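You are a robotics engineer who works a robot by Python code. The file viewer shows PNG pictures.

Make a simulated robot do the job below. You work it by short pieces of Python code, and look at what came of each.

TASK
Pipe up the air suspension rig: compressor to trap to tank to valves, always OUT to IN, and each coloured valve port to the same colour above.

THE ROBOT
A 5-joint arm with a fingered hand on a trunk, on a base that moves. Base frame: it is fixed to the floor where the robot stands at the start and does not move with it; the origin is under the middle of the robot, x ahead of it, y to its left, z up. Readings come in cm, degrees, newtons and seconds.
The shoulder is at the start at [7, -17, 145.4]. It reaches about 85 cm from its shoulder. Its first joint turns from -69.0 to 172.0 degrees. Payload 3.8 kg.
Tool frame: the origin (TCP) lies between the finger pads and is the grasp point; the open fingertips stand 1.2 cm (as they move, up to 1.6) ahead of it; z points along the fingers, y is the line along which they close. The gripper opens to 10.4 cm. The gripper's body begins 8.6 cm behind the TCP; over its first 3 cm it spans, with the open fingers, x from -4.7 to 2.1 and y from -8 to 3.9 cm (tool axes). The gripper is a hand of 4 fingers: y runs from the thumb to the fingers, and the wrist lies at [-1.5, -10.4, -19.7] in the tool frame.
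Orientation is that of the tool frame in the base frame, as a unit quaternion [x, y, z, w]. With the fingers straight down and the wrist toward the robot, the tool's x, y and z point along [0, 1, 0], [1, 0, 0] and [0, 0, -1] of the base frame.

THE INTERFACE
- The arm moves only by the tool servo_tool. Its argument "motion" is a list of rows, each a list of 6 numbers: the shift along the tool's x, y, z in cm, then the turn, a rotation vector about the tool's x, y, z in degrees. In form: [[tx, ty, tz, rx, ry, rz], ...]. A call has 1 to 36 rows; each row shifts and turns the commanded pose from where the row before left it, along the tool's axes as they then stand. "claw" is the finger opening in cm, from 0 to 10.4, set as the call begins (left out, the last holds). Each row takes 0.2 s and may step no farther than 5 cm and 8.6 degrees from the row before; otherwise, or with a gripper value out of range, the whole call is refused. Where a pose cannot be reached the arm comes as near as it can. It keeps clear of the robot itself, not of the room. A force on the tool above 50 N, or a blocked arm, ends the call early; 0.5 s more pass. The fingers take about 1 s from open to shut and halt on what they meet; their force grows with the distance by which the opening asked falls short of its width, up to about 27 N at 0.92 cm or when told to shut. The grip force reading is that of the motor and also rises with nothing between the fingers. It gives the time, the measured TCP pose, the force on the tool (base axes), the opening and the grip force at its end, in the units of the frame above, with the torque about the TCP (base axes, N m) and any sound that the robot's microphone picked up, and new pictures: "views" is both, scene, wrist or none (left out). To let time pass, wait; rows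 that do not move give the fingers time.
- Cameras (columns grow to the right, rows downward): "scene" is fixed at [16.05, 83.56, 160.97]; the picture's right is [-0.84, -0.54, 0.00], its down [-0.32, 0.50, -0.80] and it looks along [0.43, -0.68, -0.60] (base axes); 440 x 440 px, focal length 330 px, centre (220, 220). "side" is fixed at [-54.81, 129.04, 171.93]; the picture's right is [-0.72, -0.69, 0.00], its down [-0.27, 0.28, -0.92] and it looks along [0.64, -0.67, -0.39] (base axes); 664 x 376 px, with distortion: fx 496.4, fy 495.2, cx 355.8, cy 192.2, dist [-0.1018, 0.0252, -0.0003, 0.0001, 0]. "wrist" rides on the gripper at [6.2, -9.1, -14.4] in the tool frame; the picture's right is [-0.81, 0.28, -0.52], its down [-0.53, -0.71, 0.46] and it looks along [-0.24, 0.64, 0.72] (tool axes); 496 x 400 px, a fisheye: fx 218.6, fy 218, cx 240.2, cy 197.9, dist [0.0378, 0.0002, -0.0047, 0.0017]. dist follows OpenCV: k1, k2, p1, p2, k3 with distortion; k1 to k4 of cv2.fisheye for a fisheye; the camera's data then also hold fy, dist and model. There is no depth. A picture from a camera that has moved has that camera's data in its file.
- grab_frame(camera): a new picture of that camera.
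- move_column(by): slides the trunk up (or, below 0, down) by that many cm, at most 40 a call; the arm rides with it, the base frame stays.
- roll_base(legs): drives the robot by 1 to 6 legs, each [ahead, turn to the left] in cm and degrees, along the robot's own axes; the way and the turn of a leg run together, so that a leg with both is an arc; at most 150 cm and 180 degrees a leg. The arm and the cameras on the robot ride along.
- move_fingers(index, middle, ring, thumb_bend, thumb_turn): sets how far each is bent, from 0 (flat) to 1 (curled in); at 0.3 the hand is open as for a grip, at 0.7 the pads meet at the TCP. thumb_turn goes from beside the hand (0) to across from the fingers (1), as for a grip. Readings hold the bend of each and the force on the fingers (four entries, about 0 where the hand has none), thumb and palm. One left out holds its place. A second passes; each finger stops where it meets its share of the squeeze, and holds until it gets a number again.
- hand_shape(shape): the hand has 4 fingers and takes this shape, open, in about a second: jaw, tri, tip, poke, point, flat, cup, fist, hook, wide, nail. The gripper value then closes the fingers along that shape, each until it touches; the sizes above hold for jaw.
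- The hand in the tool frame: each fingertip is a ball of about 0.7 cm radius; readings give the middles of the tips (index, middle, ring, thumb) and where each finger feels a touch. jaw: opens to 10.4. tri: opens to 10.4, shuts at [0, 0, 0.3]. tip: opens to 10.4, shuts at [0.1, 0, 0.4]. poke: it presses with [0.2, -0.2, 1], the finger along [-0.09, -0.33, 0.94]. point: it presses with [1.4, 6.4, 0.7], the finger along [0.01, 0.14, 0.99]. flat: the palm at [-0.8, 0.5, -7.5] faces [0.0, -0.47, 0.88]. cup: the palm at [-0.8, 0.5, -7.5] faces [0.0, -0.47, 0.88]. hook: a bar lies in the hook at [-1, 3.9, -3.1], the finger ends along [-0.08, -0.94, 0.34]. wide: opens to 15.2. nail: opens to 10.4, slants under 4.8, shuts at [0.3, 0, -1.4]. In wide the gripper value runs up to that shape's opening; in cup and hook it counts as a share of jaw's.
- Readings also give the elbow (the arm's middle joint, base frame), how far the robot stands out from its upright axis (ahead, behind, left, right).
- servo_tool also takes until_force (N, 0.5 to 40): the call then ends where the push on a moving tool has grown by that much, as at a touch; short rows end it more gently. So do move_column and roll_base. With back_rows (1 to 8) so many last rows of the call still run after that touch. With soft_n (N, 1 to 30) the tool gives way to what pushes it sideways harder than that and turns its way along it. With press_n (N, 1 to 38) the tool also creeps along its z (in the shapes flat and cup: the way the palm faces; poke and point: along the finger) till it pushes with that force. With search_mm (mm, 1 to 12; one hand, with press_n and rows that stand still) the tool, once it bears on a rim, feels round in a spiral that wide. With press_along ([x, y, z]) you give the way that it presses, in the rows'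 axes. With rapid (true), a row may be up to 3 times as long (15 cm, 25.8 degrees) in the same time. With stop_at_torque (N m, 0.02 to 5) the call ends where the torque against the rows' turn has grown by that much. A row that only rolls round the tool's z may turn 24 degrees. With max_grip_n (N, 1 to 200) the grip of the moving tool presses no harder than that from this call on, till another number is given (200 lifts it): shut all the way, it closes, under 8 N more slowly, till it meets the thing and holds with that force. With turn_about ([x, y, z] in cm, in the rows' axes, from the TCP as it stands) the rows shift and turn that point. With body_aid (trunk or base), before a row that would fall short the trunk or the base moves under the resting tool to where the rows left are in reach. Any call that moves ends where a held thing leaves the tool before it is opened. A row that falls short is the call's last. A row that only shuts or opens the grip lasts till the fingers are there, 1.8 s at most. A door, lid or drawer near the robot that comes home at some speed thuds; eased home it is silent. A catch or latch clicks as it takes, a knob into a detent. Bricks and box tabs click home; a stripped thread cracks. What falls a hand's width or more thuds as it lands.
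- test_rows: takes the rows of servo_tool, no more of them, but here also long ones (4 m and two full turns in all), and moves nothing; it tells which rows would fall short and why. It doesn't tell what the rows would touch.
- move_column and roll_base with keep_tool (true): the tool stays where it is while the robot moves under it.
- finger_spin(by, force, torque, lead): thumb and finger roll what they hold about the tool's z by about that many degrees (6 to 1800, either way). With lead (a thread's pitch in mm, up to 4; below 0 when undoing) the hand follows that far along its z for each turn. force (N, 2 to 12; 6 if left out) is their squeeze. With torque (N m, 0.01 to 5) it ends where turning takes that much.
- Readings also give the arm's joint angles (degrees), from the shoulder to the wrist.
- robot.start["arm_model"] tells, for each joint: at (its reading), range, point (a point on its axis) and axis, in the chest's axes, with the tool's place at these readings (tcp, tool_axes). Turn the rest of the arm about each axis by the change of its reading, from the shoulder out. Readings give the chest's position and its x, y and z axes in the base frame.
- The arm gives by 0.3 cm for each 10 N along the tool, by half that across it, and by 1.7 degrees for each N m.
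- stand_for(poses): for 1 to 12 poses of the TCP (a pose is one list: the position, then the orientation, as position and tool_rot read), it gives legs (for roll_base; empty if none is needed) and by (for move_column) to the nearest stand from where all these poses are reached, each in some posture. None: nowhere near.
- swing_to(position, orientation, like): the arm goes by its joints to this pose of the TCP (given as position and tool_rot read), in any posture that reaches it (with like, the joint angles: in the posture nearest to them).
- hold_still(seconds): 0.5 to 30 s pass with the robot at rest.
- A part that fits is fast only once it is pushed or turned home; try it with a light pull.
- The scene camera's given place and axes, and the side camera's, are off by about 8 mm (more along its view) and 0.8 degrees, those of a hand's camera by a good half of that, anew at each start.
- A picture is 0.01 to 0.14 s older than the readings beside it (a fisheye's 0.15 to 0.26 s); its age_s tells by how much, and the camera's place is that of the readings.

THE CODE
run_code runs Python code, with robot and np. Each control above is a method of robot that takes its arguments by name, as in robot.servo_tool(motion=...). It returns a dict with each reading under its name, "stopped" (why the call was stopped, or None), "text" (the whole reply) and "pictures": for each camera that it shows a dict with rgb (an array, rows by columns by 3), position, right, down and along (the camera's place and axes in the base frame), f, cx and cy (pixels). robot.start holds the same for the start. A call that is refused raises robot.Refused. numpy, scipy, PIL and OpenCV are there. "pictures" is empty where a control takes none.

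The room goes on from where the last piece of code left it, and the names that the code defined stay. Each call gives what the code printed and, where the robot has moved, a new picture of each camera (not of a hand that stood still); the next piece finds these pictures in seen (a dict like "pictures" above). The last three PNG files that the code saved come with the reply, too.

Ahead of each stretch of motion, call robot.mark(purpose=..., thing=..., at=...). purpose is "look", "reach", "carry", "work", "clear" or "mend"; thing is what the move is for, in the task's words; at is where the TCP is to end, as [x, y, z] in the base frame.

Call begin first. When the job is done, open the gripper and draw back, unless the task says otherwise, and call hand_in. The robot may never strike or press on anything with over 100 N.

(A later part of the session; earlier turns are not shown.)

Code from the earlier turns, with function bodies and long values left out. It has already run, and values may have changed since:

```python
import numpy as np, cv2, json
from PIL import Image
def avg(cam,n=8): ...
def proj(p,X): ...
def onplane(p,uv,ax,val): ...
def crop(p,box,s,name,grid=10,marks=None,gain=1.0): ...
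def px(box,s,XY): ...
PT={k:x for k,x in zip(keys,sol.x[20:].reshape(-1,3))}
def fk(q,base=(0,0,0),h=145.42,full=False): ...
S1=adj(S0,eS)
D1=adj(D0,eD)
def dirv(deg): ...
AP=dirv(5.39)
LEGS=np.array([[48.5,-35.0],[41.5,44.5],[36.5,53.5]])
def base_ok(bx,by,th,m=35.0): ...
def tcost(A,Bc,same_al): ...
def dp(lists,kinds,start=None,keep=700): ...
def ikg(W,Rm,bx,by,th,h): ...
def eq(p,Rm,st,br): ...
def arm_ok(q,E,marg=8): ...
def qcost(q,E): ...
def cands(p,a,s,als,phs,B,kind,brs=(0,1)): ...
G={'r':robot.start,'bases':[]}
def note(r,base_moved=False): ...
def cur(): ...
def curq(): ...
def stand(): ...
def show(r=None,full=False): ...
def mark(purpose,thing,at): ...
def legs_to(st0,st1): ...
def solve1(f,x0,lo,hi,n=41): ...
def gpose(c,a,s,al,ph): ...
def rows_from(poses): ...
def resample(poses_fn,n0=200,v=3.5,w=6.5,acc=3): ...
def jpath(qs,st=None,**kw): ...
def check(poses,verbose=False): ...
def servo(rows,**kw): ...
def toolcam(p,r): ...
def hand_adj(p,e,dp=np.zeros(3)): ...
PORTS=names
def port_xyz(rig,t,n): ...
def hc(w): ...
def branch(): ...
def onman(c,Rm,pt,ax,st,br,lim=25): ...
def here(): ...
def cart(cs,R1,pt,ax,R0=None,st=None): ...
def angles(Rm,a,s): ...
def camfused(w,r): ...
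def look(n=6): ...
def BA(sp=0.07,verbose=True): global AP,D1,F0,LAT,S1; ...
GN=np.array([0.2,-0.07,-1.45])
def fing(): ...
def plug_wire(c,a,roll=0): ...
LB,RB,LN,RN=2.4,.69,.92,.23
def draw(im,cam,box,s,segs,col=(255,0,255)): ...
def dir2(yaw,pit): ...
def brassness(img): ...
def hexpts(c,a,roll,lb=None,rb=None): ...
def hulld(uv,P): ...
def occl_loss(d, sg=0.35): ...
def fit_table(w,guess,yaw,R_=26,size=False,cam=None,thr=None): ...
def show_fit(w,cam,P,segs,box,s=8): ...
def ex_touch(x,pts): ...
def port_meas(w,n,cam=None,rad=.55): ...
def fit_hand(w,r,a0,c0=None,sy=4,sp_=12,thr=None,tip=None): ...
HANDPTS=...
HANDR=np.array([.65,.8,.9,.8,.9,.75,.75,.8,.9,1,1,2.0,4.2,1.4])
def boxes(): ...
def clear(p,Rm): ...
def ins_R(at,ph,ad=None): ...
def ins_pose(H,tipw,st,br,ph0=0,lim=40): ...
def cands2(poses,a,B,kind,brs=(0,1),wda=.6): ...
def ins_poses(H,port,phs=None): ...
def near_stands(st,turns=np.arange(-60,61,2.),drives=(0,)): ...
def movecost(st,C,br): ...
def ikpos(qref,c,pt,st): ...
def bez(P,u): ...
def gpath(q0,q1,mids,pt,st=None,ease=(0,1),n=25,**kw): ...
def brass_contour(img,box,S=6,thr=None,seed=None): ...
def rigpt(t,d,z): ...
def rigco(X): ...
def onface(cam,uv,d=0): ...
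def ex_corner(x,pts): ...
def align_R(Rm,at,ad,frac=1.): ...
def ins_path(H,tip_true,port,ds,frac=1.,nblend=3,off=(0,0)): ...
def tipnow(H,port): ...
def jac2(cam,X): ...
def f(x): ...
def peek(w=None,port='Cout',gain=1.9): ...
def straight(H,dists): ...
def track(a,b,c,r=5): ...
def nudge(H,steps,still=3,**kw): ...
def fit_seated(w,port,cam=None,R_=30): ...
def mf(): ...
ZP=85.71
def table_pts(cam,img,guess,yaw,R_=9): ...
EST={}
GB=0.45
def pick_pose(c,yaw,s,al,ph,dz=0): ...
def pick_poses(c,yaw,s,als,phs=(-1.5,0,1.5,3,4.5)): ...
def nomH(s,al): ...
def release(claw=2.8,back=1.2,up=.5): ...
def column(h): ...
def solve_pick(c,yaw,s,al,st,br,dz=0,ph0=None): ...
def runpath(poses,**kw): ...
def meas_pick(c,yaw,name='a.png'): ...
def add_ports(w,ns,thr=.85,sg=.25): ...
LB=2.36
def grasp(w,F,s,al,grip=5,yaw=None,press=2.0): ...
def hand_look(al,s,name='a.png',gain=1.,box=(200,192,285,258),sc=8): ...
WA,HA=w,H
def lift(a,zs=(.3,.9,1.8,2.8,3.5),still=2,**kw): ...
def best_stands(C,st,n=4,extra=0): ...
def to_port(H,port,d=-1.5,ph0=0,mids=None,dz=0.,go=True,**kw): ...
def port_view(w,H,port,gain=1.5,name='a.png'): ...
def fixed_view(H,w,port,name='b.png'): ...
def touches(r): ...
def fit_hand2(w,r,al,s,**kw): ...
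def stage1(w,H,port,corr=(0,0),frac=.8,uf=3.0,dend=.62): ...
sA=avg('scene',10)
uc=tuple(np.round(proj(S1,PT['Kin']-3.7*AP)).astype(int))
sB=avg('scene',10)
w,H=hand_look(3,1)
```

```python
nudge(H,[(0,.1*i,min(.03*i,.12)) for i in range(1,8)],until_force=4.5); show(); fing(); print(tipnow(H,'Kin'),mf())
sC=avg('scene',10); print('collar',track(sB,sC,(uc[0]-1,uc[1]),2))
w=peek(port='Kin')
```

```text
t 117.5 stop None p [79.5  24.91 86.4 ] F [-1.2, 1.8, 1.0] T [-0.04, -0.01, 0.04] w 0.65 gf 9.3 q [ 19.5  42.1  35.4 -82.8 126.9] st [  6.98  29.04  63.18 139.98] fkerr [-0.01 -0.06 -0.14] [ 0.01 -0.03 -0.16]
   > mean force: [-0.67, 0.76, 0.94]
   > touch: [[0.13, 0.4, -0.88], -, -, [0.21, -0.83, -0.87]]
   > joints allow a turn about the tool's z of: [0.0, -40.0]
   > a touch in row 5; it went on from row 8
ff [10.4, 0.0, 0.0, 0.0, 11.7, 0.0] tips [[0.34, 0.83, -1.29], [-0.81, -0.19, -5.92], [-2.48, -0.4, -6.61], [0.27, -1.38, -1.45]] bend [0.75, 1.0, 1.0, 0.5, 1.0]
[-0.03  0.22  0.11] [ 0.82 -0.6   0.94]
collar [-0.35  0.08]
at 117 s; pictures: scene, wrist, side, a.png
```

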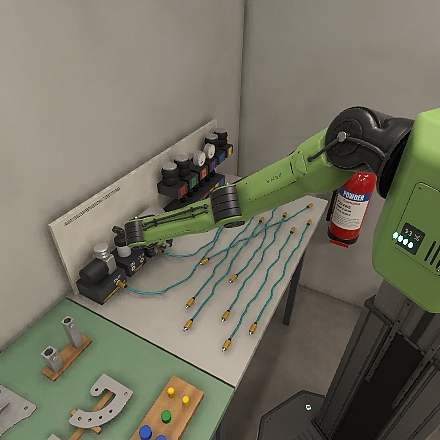

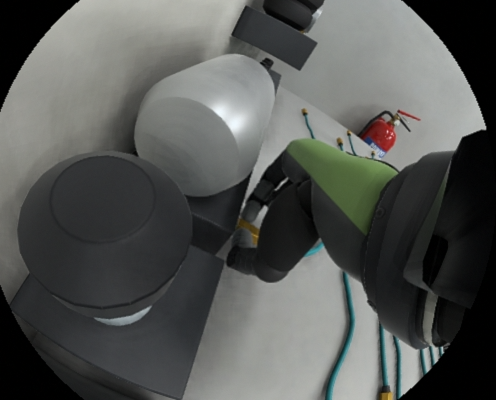

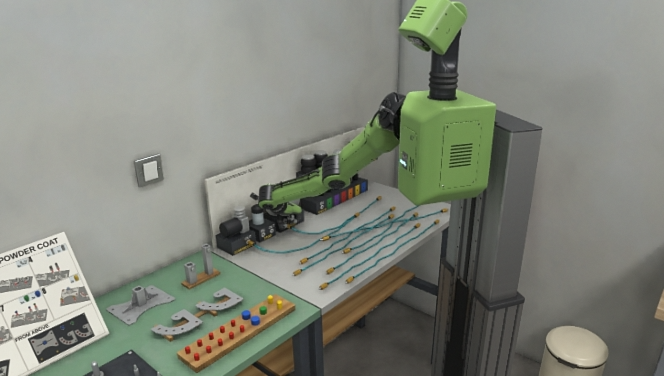

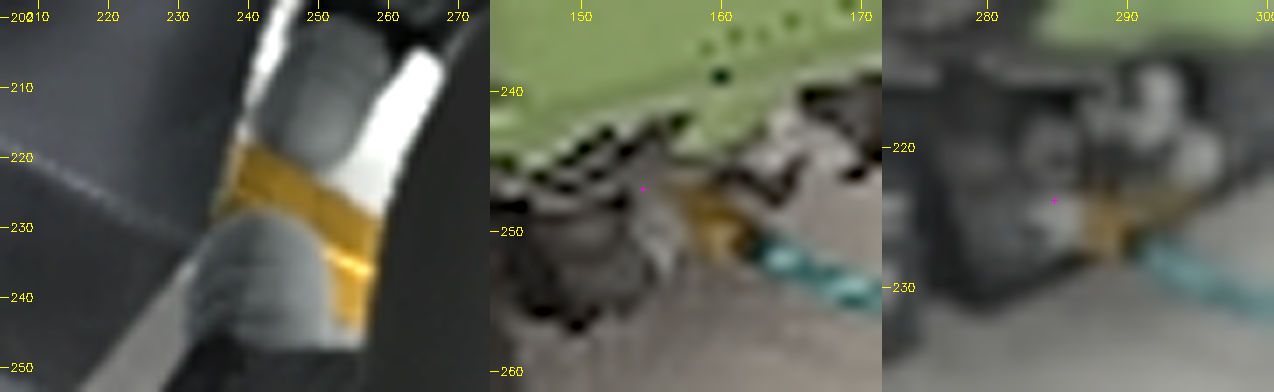

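```python
def heard(): return [l for l in G['r']['text'].split('\n') if l.startswith('heard')]
servo([[0]*6]*2,claw=0,max_grip_n=200); fing()
nudge(H,[(0,.12*i,.024*i) for i in range(1,14)],still=2,until_force=19); show(); fing(); print(tipnow(H,'Kin'),mf())
sD_=avg('scene',10); print('collar',track(sC,sD_,(uc[0]-1,uc[1]),2))
w=peek(port='Kin')
```

```text
ff [19.5, 0.1, 0.0, 0.0, 19.5, 0.1] tips [[0.49, 0.91, -1.32], [-0.81, -0.19, -5.92], [-2.48, -0.4, -6.61], [0.27, -1.38, -1.45]] bend [0.75, 1.0, 1.0, 0.5, 1.0]
t 121.5 stop None p [80.25 24.91 86.74] F [-17.5, 0.2, 0.2] T [0.02, -0.21, -0.03] w 0.47 gf 27.3 q [ 24.1  42.5  28.  -78.3 124.9] st [  6.98  29.04  63.18 140.  ] fkerr [-0.26 -0.12  0.26] [ 0.07 -0.27  0.02]
   > mean force: [-18.74, -0.02, 0.08]
   > touch: [[0.06, 0.51, -0.87], -, -, [0.15, -0.9, -0.92]]
   > joints allow a turn about the tool's z of: [0.0, 0.0]
   > heard: snap
ff [30.8, 0.0, 0.0, 0.0, 27.6, 0.0] tips [[0.31, 0.84, -1.32], [-0.81, -0.19, -5.92], [-2.48, -0.4, -6.61], [0.07, -1.29, -1.37]] bend [0.75, 1.0, 1.0, 0.5, 1.0]
[-0.13  1.1   0.25] [  1.64 -18.67   0.08]
collar [-1.13 -1.53]
at 122 s; pictures: scene, wrist, side, a.png
```

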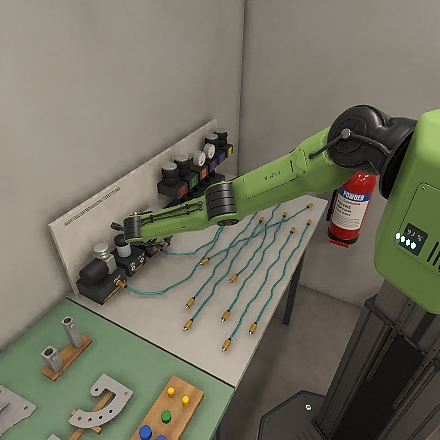

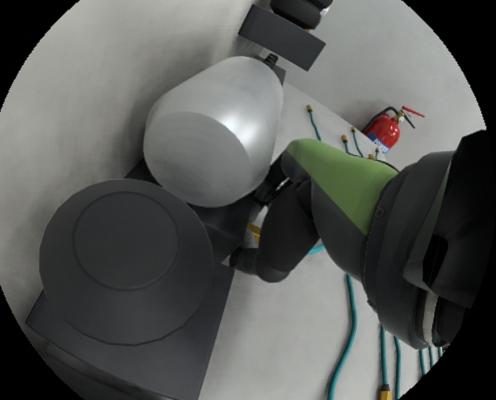

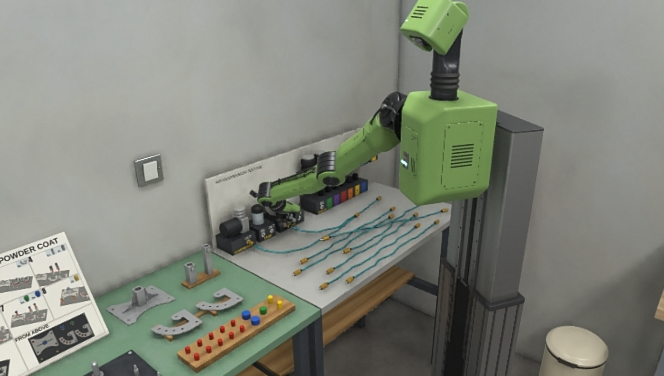

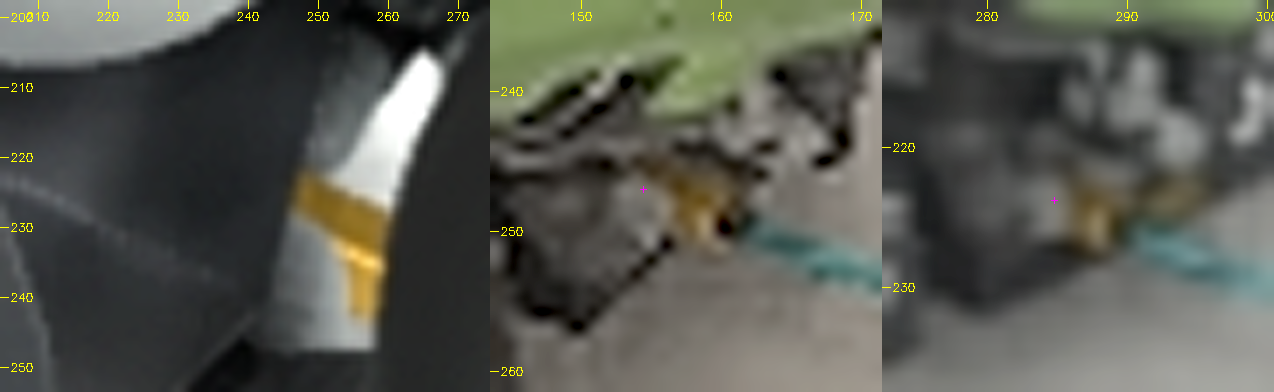

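```python
def pull_test(H,port,k=18.,target=4.):
    f=mf(); d=(-f[1]+target)/k; dz=-.012*(-f[1])+f[2]*.05; dl=f[0]*.04
    mark('work','light pull on the plug in '+port,cur()[0]-d*AP)
    nudge(H,[(dl*u,-d*u,dz*u) for u in(.35,.7,.9,1)],still=2); print('pull',mf(),tipnow(H,port),heard(),G['r']['stopped']); return mf()[1]
f=pull_test(H,'Kin')
if f>2:
    mark('clear','tank IN plug',cur()[0]-1.2*AP); release(); show()
sc=avg('scene',8); crop(sc,(110,170,330,330),5,'a.png')
```

```text
pull [-0.58  6.09  1.35] [-0.08  0.75  0.32] [] None
t 125.6 stop None p [78.63 24.68 87.1 ] F [-0.3, 0.3, 0.0] T [0.02, 0.01, -0.04] w 2.8 gf 0.1 q [ 16.3  42.1  41.3 -87.3 128.3] st [  6.98  29.04  63.18 140.  ] fkerr [-0.   -0.21 -0.04] [-0.13  0.14  0.02]
   > joints allow a turn about the tool's z of: [10.0, -60.0]
at 126 s; pictures: scene, wrist, side, a.png
```

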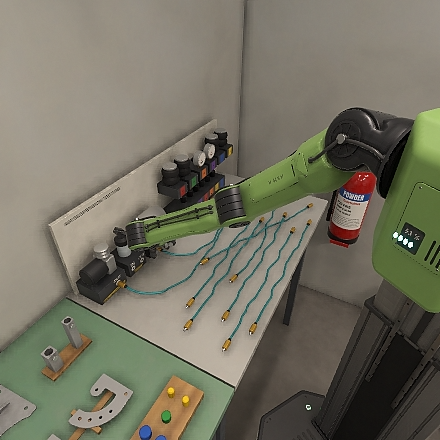

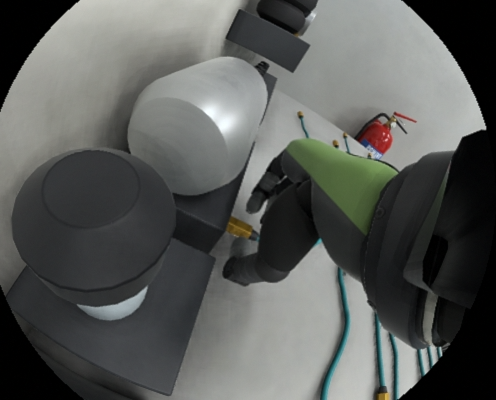

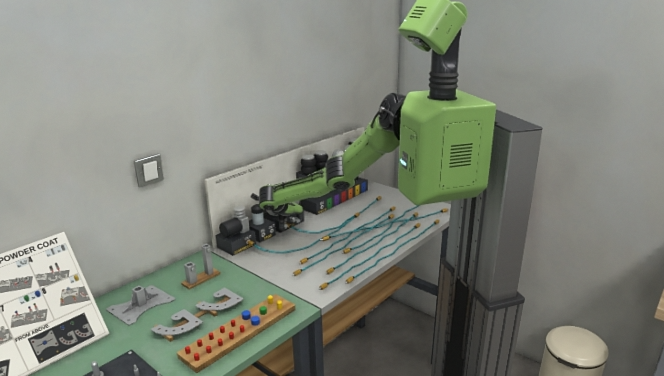

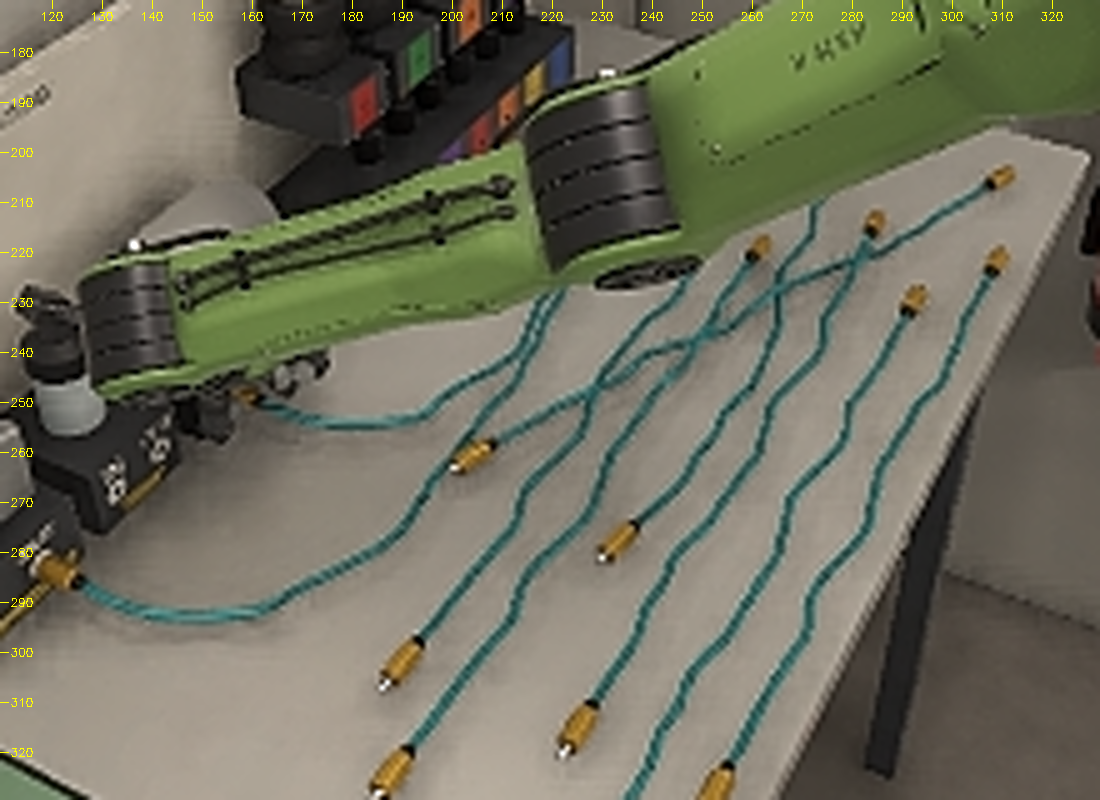

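```python
sd_=avg('side',10); crop(sd_,(335,185,400,230),14,'a.png')
Ball=np.array([(x,y,t) for x in np.arange(-2,29,3.) for y in np.arange(-8,40,4.) for t in np.arange(-70,116,5.)]); Ball=Ball[base_ok(*Ball.T)]; print(len(Ball))
for nm,c,yaw in (('2R',np.array([71,-3,ZP]),-85),('1R',np.array([75,-20,ZP]),-87),('6R',PT['6R'],-84),('9R',PT['9R'],-85)):
    for al in (0,15,30):
        Cp=cands2(pick_poses(c,yaw,1,[al],(0,3)),dirv(yaw),Ball,'pick'); print(nm,al,len(Cp)); 
        if len(Cp): print(Cp[np.argsort(Cp[:,7])[:2]])
```

```text
3613
2R 0 0
2R 15 0
2R 30 0
1R 0 0
1R 15 0
1R 30 0
6R 0 4
[[  25.     12.    -10.    144.59    0.      3.      0.      1.59   24.53   16.23   45.86 -102.29  153.      0.09]
 [  28.      8.    -10.    146.72    0.      3.      0.      2.15   16.23   13.43   55.55 -103.95  156.5     0.42]]
6R 15 0
6R 30 1
[[  16.     -4.     25.    147.01   30.      0.      0.      3.01   13.43   19.65   45.9  -103.1  -163.08    0.52]]
9R 0 2
[[  10.     24.    -10.    144.94    0.      3.      0.      1.71   26.06   15.99   42.61 -100.76  153.8     0.05]
 [  13.     20.    -10.    147.52    0.      3.      0.      1.75   17.92   13.1    51.34 -101.6   157.33    0.38]]
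9R 15 2
[[   7.     32.      0.    139.38   15.      0.      0.      2.48   23.77   28.78   45.61 -103.08  160.24   -0.3 ]
 [   4.     36.      0.    135.75   15.      3.      0.      2.53   31.39   32.36   38.78 -100.3   155.81   -0.87]]
9R 30 1
[[   1.      8.     25.    147.4    30.      0.      0.      3.06   15.47   19.55   41.84 -101.28 -162.66    0.48]]
at 126 s; pictures: a.png
```

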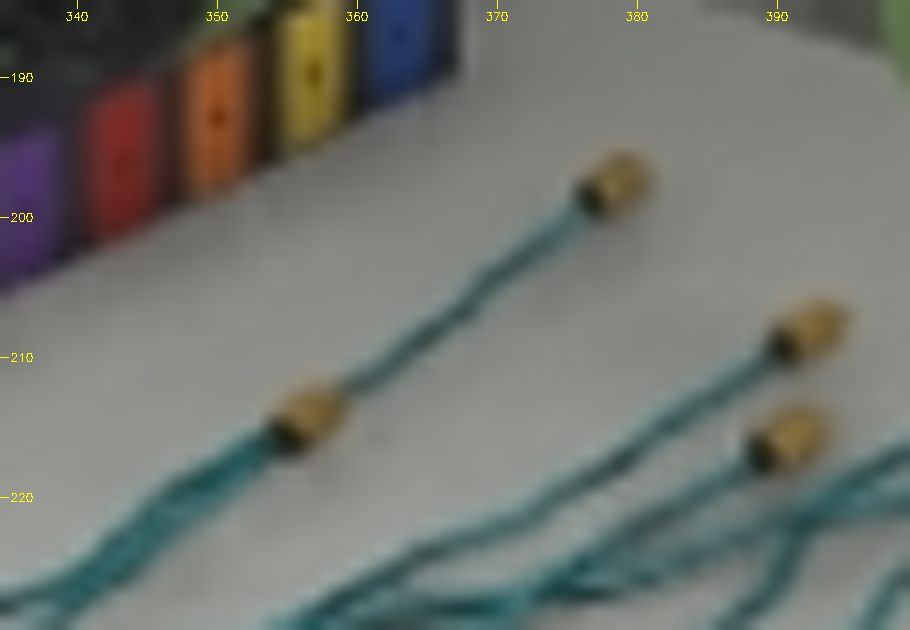

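```python
def from_fixed(cam,box,s,centre,hose):
    c=onplane(cam,px(box,s,centre),2,ZP); h=onplane(cam,px(box,s,hose),2,ZP-.3); d=c-h; return c,float(np.degrees(np.arctan2(d[1],d[0])))
EST['1R']=from_fixed(D1,(335,185),14,(621,181),(500,275)); EST['2R']=from_fixed(D1,(335,185),14,(313,417),(190,520)); print(EST['1R'],EST['2R'],from_fixed(D1,(335,185),14,(816,328),(690,410)),PT['3R'])
def nomH(s,al):
    a=np.array([s*np.cos(np.radians(al)),0,np.sin(np.radians(al))]); return dict(a=a,tip=np.array([.28,-.25,-1.25 if al>25 else -.95])+a*(LB/2+LN+GB),al=al)
def joint_plan(c,yaw,s,als,port,alh,st,stations,n=5,phs=None,wda=1.5,keep=400,ths=np.arange(-20,112,3.)):
    out=[]
    for xy in stations:
        B=np.array([(xy[0],xy[1],t) for t in ths]); 
        if np.hypot(*(np.array(xy)-st[:2]))<.01: B=np.vstack([B,st[:3]])
        else: B=B[base_ok(*B.T)]
        if not len(B): continue
        Cp=cands2(pick_poses(c,yaw,s,als),dirv(yaw),B,'pick'); Ci=cands2(ins_poses(nomH(s,alh),port,phs),AP,B,'ins',wda=wda)
        if not len(Cp) or not len(Ci): continue
        cp=Cp[:,7]+movecost(st,Cp,branch()); kp=np.argsort(cp)[:keep]; ki=np.argsort(Ci[:,7])[:keep]
        M=cp[kp,None]+tcost(Cp[kp],Ci[ki],False)+Ci[ki,7][None]; i,j=np.unravel_index(M.argmin(),M.shape); out.append((M[i,j],Cp[kp[i]],Ci[ki[j]]))
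    out.sort(key=lambda x:x[0])
    for t,a_,b_ in out[:n]: print(round(t,1),a_[:13],'\n    ',b_)
    return out
st=stand(); STN=[tuple(st[:2])]+[(x,y) for x in (6,10,14,18,22) for y in (0,6,12,18,24)]
for alh in (48,35):
    print('in hand',alh); o=joint_plan(*EST['1R'],-1,[48,51],'Tout',alh,st,STN,n=4)
```

```text
(array([ 74.88, -21.44,  85.71]), -77.44568029568798) (array([69.95, -2.42, 85.71]), -75.6719061927624) (array([ 63.5 , -17.19,  85.71]), -84.45739658416409) [ 63.68 -16.93  85.68]
in hand 48
6.2 [  6.     6.    61.   134.76  48.    -1.5    0.     0.11 -46.    63.17  72.13 -51.16  69.25] 
     [  6.     6.    85.   134.62  48.    -8.     0.     1.05 -27.98  63.06  68.86 -12.48  16.02   1.37]
6.4 [  6.    12.    58.   134.5   48.    -3.     0.     0.35 -46.78  64.    66.07 -42.64  67.64] 
     [  6.    12.    82.   134.65  48.   -14.     0.     1.37 -35.55  66.92  73.9  -15.07  17.47   1.45]
6.6 [  6.     0.    76.   139.96  48.    -3.     0.     0.34 -45.16  52.67  58.77 -46.82  73.08] 
     [  6.     0.    97.   139.85  48.   -10.     0.     1.28 -20.93  55.59  46.47  -4.15  12.66   1.44]
6.7 [ 10.     0.    67.   136.79  48.    -3.     0.     0.59 -49.68  59.36  80.33 -60.81  73.42] 
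     [ 10.     0.    91.   136.54  48.   -10.     0.     0.52 -26.12  59.5   70.29 -20.54  14.73   0.94]
in hand 35
7.7 [ 10.     0.    64.   134.95  48.    -1.5    0.     0.39 -50.05  62.63  85.12 -64.09  74.08] 
     [ 10.     0.    94.   134.97  35.    -4.     0.     1.65 -40.11  69.9   68.06  -6.62  43.48   1.68]
8.0 [ 10.     6.    58.   134.21  48.    -3.     0.     0.7  -50.82  65.63  83.09 -57.95  71.65] 
     [ 10.     6.    85.   134.31  35.    -2.     0.     1.96 -38.05  69.8   74.94  -6.87  37.33   1.76]
8.1 [ 14.     0.    58.   132.93  48.    -3.     0.     0.67 -50.1   65.23  97.49 -72.64  70.89] 
     [ 14.     0.    91.   133.45  35.    -6.     0.     1.04 -43.82  75.16  82.27 -18.22  46.76   1.25]
8.4 [  6.     6.    64.   136.56  48.    -3.     0.     0.34 -45.08  59.86  66.65 -47.71  68.14] 
     [  6.     6.    94.   136.68  35.    -6.     0.     2.94 -40.13  66.39  55.74   4.92  39.49   2.34]
at 126 s; pictures: none, as the robot has not moved
```

```python
def topview(img,cam,xr=(36,88),yr=(-38,50),s=12,z=85.4):
    ys=np.arange(yr[1],yr[0],-1/s); xs=np.arange(xr[1],xr[0],-1/s); Y,X=np.meshgrid(ys,xs)
    uv=proj(cam,np.c_[X.ravel(),Y.ravel(),np.full(X.size,z)]).astype(np.float32)
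    im=cv2.remap(img['rgb'],uv[:,0].reshape(X.shape),uv[:,1].reshape(X.shape),cv2.INTER_CUBIC); im=np.ascontiguousarray(im)
    for y in range(int(np.ceil(yr[0]/10))*10,int(yr[1]),10):
        u=int((yr[1]-y)*s); cv2.line(im,(u,0),(u,10),(255,255,0)); cv2.putText(im,str(y),(u-8,24),0,.45,(255,255,0))
    for x in range(int(np.ceil(xr[0]/10))*10,int(xr[1]),10):
        v=int((xr[1]-x)*s); cv2.line(im,(0,v),(10,v),(255,255,0)); cv2.putText(im,str(x),(12,v+4),0,.45,(255,255,0))
    return im
Image.fromarray(topview(sc,S1)).save('a.png')
Image.fromarray(np.hstack([topview(sc,S1,(56,74),(8,30),26),topview(WA,hc(WA),(56,74),(8,30),26)])).save('b.png')
```

```text
at 126 s; pictures: a.png, b.png
```

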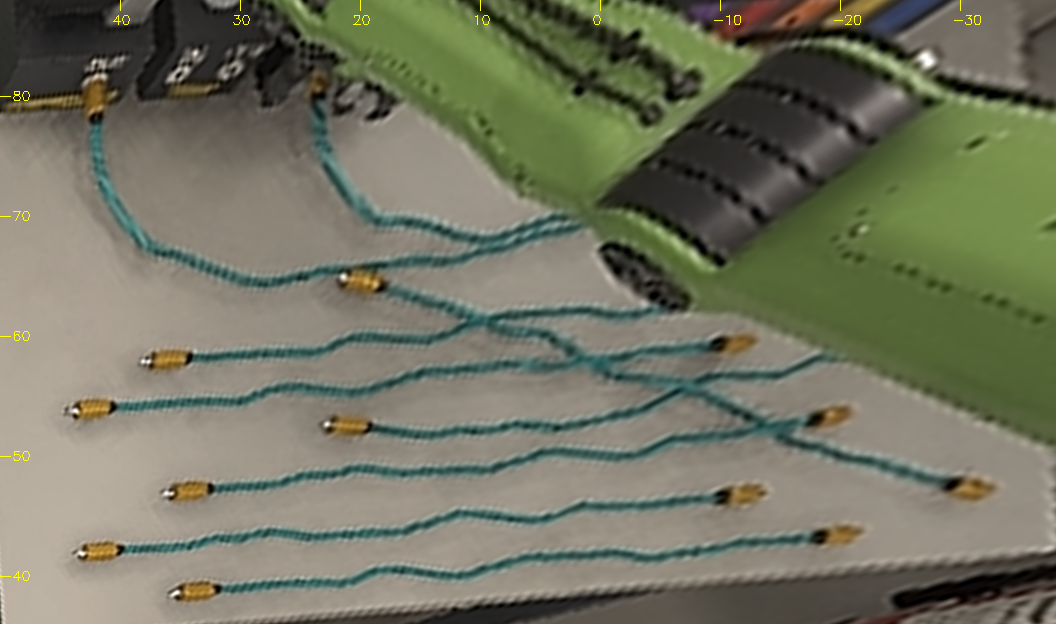

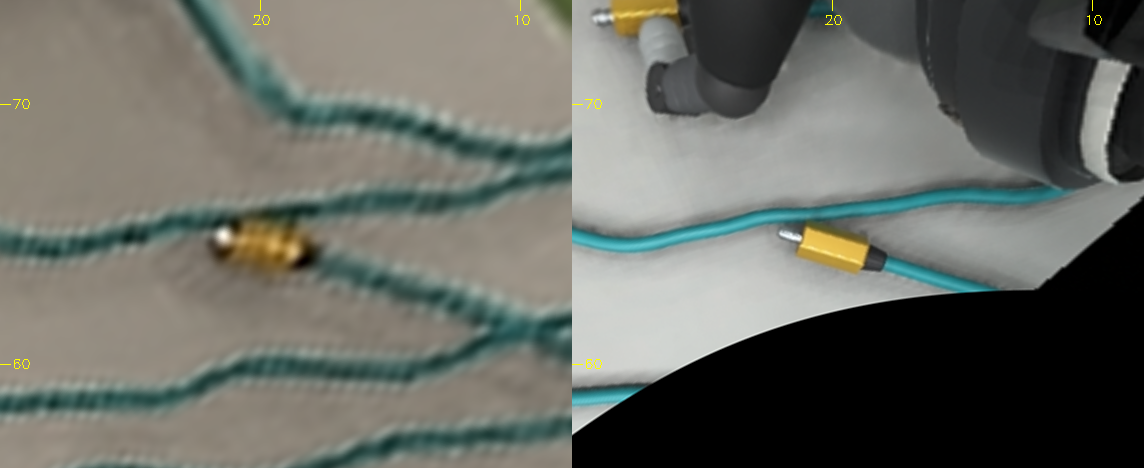

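```python
def base_path(st,legs):
    x,y,t=st[:3]; out=[(x,y,t)]
    for L,T in legs:
        n=max(1,int(max(abs(L)/1.5,abs(T)/2)))
        for i in range(n):
            x+=L/n*np.cos(np.radians(t+T/n/2)); y+=L/n*np.sin(np.radians(t+T/n/2)); t+=T/n; out.append((x,y,t))
    return np.array(out)
def sweep(q,h,st,legs,pt=None):
    Bp=base_path(st,legs); ps=[fk(q,b,h) for b in Bp]; cs=np.array([clear(*x) for x in ps]); P=np.array([x[0]+x[1]@GN for x in ps])
    legd=min(np.hypot(Bp[:,0]-l[0],Bp[:,1]-l[1]).min() for l in LEGS)
    return cs.min(0),P,legd,Bp[-1]
def transit_q(qref,st1,h,radius,z,daz=0):
    p,Rm=fk(qref,st1[:3],h); c=p+Rm@GN; d=c[:2]-st1[:2]; az=np.degrees(np.arctan2(d[1],d[0]))+daz
    return ikpos(np.array(qref,float),np.r_[st1[:2]+radius*dirv(az)[:2],z],GN,np.r_[st1[:3],h])
st=stand(); o=joint_plan(*EST['1R'],-1,[48,51],'Tout',44,st,[(8,8),(8,5),(10,6),(11,3)],n=4)
b=o[0][1]; st1=b[:4]; legs=legs_to(st,st1); print(legs)
for rad in (66,63,60):
    qt=transit_q(b[8:13],st1,st[3],rad,95); cs,P,legd,e=sweep(qt,st[3],st,legs); print(rad,qt,cs,P[[0,len(P)//3,-1]],legd)
```

```text
6.6 [  8.     5.    61.   135.52  48.    -3.     0.     0.38 -46.71  62.15  76.03 -54.47  68.58] 
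     [  8.     5.    85.   135.46  44.    -4.     0.     1.1  -27.87  61.9   70.14 -10.71  19.69   1.35]
6.7 [  8.     8.    58.   134.59  48.    -3.     0.     0.43 -47.94  64.44  75.86 -51.93  68.78] 
     [  8.     8.    85.   134.8   44.   -10.     0.     1.11 -36.46  67.54  74.81 -14.74  25.14   1.39]
6.9 [ 10.     6.    55.   133.5   48.    -3.     0.     0.4  -46.97  65.82  84.98 -59.61  66.86] 
     [ 10.     6.    85.   133.36  44.   -10.     0.     0.88 -38.08  70.37  81.44 -20.77  28.35   1.21]
7.0 [ 11.     3.    58.   133.06  48.    -1.5    0.     0.55 -51.39  67.07  89.96 -64.93  73.62] 
     [ 11.     3.    88.   133.1   44.   -10.     0.     0.71 -38.94  71.27  81.9  -23.16  31.53   1.06]
[[0.0, 29.26], [-24.06, 0.0], [0.0, -31.43]]
66 [-50.11  62.71  94.72 -82.9   65.25] [6.08 8.52] [[ 68.25   7.8   94.35]
 [ 70.88  38.95  94.35]
 [ 68.42 -18.55  94.35]] 37.82654407430784
63 [-49.73  59.93 100.33 -89.12  64.52] [9.45 8.18] [[ 64.6    8.97  94.03]
 [ 67.12  38.19  94.03]
 [ 64.83 -17.24  94.03]] 37.82654407430784
60 [-65.42  69.78 110.45 -77.37  65.94] [13.62  7.81] [[ 61.63  10.43  93.97]
 [ 63.82  38.01  93.97]
 [ 61.91 -15.67  93.97]] 37.82654407430784
at 126 s; pictures: none, as the robot has not moved
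```

```python
qt=transit_q(b[8:13],st1,st[3],66,95)
poses=gpath(curq(),qt,lambda c0,c1:[c0-1.5*AP+[0,0,8],c0*.5+c1*.5+[-2,0,5]],GN,ease=(.1,1),v=4,w=7.5)
mark('reach','hose end for the trap OUT',EST['1R'][0])
runpath(poses); show()
legs=legs_to(stand(),st1); note(robot.roll_base(legs=legs),True); show()
w=look(); sc=avg('scene',8)
Image.fromarray(topview(w,hc(w),(58,88),(-32,12),20)).save('a.png')
```

```text
rows 19 clear [1.46 2.07] every row is in reach
t 130.0 stop None p [68.43  6.44 93.75] F [0.9, -0.7, 0.2] T [0.0, -0.01, 0.02] w 2.8 gf 0.0 q [-50.3  62.7  94.6 -82.7  65.5] st [  6.98  29.04  63.18 140.  ] fkerr [-0.05  0.13  0.  ] [-0.08 -0.01  0.1 ]
   > joints allow a turn about the tool's z of: [0.0, 0.0]
t 134.9 stop None p [ 68.66 -19.97  93.63] F [0.4, 0.2, -0.2] T [0.01, -0.01, -0.05] w 2.8 gf 0.2 q [-50.2  62.6  94.5 -82.6  65.5] st [  8.02   4.98  61.13 140.  ] fkerr [-0.   -0.04 -0.05] [-0.07  0.13  0.06]
at 135 s; pictures: scene, wrist, side, a.png
```

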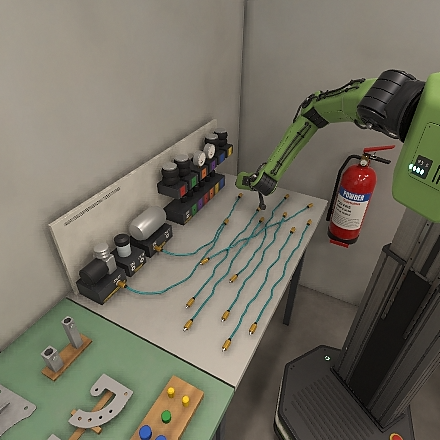

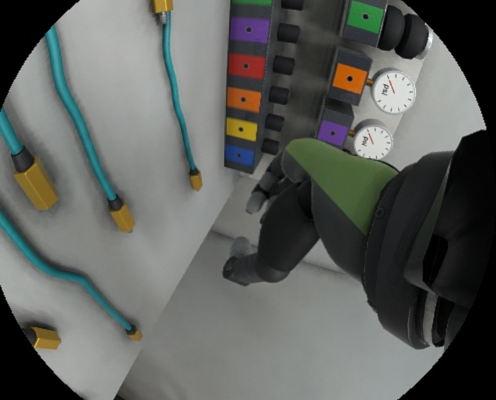

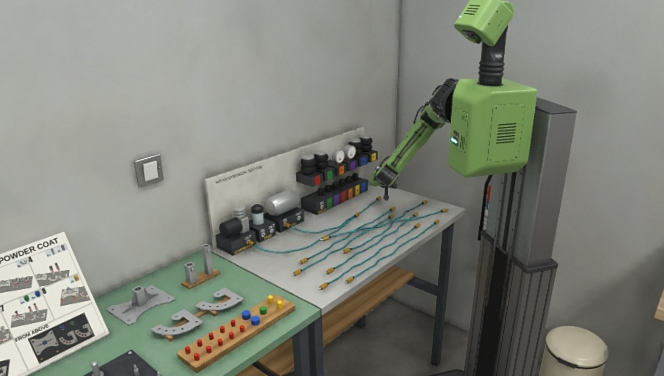

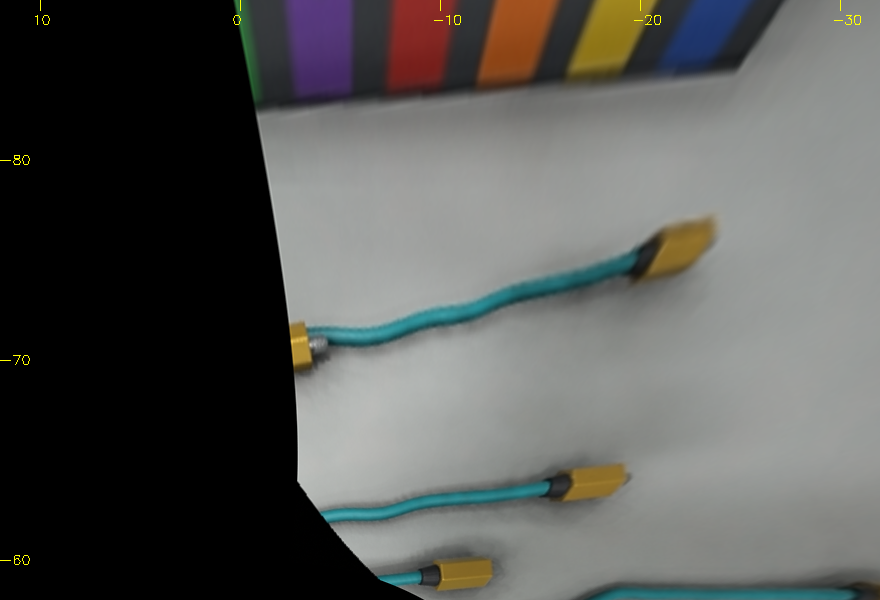

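```python
import inspect, types, time
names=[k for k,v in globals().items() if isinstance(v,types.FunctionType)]
print(names)
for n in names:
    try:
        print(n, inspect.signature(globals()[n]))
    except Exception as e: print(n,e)
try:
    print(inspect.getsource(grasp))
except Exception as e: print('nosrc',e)
show()
print(EST)
```

```text
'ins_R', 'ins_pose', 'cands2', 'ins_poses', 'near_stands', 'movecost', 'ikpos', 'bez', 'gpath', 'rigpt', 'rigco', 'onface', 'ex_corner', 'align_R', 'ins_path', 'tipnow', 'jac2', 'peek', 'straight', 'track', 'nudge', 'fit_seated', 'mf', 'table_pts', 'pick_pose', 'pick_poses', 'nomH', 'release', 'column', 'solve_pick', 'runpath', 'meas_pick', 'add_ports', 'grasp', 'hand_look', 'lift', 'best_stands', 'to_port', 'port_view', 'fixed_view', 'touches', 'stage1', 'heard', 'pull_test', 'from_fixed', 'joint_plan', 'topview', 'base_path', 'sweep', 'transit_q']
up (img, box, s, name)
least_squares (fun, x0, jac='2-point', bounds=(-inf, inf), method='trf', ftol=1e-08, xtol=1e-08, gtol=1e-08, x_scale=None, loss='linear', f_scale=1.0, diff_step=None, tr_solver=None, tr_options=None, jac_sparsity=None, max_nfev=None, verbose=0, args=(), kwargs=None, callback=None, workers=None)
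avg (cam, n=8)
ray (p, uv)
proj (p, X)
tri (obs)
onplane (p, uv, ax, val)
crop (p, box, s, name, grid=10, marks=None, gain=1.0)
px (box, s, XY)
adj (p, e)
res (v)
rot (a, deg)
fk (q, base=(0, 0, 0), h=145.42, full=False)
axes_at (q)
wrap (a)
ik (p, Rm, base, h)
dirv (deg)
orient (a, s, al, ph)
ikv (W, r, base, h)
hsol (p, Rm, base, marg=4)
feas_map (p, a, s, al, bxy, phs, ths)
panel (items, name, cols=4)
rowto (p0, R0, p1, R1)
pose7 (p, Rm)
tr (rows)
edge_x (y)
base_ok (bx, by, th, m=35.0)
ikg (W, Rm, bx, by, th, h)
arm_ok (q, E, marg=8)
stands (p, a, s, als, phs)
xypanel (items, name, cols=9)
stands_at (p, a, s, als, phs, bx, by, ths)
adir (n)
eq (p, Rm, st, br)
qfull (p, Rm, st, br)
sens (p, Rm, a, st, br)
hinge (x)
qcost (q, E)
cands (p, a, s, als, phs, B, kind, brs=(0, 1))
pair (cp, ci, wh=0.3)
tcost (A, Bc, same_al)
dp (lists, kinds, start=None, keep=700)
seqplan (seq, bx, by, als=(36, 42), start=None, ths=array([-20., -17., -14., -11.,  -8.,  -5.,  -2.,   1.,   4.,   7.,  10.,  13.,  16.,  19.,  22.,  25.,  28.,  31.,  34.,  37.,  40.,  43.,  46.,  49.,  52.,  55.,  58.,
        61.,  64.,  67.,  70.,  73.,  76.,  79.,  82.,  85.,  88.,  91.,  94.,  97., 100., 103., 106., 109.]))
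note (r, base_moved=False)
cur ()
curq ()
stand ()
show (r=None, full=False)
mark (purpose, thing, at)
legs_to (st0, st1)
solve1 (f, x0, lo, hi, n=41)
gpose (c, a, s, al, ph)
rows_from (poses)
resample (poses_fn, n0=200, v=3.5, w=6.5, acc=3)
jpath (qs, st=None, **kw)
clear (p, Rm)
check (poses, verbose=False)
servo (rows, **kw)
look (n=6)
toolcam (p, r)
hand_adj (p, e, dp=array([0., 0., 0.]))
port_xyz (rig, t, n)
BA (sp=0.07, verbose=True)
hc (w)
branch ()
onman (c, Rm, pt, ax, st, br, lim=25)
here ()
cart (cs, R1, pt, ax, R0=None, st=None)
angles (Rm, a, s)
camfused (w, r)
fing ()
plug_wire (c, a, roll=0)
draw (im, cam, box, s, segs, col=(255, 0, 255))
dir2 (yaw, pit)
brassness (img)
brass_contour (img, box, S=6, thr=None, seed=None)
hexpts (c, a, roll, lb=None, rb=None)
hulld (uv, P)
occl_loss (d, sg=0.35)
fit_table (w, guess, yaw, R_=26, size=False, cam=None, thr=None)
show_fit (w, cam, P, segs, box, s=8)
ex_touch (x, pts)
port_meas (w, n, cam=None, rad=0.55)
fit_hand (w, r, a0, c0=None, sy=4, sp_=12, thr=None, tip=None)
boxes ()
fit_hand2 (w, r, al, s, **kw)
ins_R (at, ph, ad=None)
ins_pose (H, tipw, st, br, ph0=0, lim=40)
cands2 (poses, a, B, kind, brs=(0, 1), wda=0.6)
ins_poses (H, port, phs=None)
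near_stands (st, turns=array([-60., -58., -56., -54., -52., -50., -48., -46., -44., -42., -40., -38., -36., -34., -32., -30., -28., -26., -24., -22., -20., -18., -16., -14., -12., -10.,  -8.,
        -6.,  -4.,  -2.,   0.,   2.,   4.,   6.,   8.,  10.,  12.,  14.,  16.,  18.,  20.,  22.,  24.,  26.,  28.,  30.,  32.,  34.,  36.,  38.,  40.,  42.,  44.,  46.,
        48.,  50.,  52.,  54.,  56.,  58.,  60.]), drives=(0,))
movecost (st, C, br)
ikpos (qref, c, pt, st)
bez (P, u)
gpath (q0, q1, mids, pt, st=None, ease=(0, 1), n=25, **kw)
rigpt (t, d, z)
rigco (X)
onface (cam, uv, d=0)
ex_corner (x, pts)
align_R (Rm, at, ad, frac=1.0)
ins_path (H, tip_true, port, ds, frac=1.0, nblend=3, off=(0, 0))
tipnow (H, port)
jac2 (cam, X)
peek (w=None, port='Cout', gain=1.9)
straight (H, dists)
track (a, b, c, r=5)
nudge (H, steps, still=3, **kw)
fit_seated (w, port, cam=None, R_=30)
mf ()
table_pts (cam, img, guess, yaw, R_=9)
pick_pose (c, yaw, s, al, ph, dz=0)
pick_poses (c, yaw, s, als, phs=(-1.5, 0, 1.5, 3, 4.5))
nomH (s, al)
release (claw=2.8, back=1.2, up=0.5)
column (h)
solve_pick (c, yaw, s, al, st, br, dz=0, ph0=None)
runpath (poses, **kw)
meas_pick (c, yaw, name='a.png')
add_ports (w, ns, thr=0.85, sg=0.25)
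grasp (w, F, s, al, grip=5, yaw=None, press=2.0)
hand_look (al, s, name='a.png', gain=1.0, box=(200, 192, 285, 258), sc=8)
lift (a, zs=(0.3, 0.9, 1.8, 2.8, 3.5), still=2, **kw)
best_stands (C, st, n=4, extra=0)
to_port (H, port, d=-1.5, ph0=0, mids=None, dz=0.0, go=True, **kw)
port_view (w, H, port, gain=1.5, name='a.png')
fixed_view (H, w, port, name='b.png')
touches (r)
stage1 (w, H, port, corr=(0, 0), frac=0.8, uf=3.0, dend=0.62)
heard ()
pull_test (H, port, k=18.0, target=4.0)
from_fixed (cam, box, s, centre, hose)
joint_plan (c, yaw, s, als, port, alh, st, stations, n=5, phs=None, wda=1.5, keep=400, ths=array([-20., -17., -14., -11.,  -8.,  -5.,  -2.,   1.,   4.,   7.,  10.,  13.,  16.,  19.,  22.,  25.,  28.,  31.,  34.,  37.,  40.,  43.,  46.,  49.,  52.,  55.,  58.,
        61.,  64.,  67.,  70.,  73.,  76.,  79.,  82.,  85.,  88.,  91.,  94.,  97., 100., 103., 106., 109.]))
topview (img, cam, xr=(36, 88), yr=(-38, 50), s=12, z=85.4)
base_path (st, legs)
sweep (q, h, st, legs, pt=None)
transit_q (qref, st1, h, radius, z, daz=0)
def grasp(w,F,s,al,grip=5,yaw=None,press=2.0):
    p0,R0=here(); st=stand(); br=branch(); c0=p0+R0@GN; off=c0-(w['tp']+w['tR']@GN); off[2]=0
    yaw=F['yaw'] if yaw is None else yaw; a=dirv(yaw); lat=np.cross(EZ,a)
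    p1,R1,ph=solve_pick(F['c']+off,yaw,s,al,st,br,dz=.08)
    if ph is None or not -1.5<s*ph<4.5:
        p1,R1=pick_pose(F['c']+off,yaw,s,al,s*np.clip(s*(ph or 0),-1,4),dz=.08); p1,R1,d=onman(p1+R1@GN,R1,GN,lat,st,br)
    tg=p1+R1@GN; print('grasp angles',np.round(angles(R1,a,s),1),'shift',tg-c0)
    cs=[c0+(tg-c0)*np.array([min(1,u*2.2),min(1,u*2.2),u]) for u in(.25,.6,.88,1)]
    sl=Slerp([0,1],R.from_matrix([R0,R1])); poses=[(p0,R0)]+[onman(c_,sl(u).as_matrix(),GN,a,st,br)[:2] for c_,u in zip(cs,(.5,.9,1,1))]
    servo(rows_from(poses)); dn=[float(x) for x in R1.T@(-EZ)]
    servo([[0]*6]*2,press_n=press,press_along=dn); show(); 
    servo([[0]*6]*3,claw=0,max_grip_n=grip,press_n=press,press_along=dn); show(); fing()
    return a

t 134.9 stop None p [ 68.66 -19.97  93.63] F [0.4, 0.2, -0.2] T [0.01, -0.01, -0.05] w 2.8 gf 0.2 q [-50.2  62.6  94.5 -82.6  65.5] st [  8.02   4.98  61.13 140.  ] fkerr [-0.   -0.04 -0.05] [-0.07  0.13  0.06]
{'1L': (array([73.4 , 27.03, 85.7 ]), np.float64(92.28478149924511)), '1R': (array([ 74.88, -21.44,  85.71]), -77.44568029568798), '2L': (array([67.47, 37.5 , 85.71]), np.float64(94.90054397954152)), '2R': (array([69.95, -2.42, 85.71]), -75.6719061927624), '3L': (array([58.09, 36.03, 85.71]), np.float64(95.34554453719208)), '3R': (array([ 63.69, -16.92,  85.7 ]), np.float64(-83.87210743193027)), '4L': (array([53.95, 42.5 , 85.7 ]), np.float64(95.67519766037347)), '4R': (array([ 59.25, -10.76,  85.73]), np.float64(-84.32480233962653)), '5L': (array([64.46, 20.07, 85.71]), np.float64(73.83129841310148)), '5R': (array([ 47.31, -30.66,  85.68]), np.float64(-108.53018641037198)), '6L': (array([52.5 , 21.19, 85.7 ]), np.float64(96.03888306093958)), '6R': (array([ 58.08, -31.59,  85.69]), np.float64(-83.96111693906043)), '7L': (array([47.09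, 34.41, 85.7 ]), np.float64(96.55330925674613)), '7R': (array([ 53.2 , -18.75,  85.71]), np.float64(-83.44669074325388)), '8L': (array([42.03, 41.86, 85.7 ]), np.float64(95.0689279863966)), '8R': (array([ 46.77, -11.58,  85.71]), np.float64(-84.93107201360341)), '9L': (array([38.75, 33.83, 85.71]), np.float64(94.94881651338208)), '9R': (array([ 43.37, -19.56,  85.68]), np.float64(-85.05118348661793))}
at 135 s; pictures: none, as the robot has not moved
```

```python
sc=avg('scene',8); sd_=avg('side',8); w=look(8)
Image.fromarray(topview(sc,S1,s=11)).save('a.png')
Image.fromarray(cv2.resize(w['rgb'],None,fx=2,fy=2,interpolation=cv2.INTER_CUBIC)).save('b.png')
Image.fromarray(cv2.resize(sd_['rgb'],None,fx=1.6,fy=1.6,interpolation=cv2.INTER_CUBIC)).save('c.png')
print({k:np.round(PT[k],2).tolist() for k in PORTS})
print(np.c_[HANDPTS,HANDR])
```

```text
{'Ured': [82.58, 7.19, 99.94], 'Ugreen': [83.23, -0.19, 99.94], 'Uorange': [83.89, -7.58, 99.94], 'Upurple': [84.54, -14.9, 99.94], 'Ublue': [85.19, -22.24, 99.94], 'Uyellow': [85.84, -29.65, 99.94], 'Vin': [82.8, 4.93, 87.58], 'Vgreen': [83.2, 0.42, 87.58], 'Vpurple': [83.61, -4.17, 87.58], 'Vred': [84.01, -8.69, 87.58], 'Vorange': [84.41, -13.28, 87.58], 'Vyellow': [84.82, -17.84, 87.58], 'Vblue': [85.23, -22.45, 87.58], 'Cout': [79.39, 43.33, 87.58], 'Tin': [80.0, 36.47, 87.58], 'Tout': [80.37, 32.29, 87.58], 'Kin': [80.98, 25.49, 87.58], 'Kout': [81.62, 18.22, 87.58]}
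[[  0.3    0.7   -1.4    0.65]
 [  0.3   -1.5   -1.45   0.8 ]
 [  0.2   -4.    -1.4    0.9 ]
 [  0.4    2.6   -2.6    0.8 ]
 [  0.6    4.6   -4.6    0.9 ]
 [ -0.9    1.    -3.2    0.75]
 [ -2.6    1.    -3.9    0.75]
 [ -2.6    3.    -4.6    0.8 ]
 [ -3.8    3.    -8.6    0.9 ]
 [ -3.8   -2.   -10.     1.  ]
 [  1.3    3.    -8.6    1.  ]
 [  6.5   -9.6  -15.     2.  ]
 [ -1.5  -10.4  -19.7    4.2 ]
 [  0.    -5.    -7.     1.4 ]]
at 135 s; pictures: a.png, b.png, c.png
```

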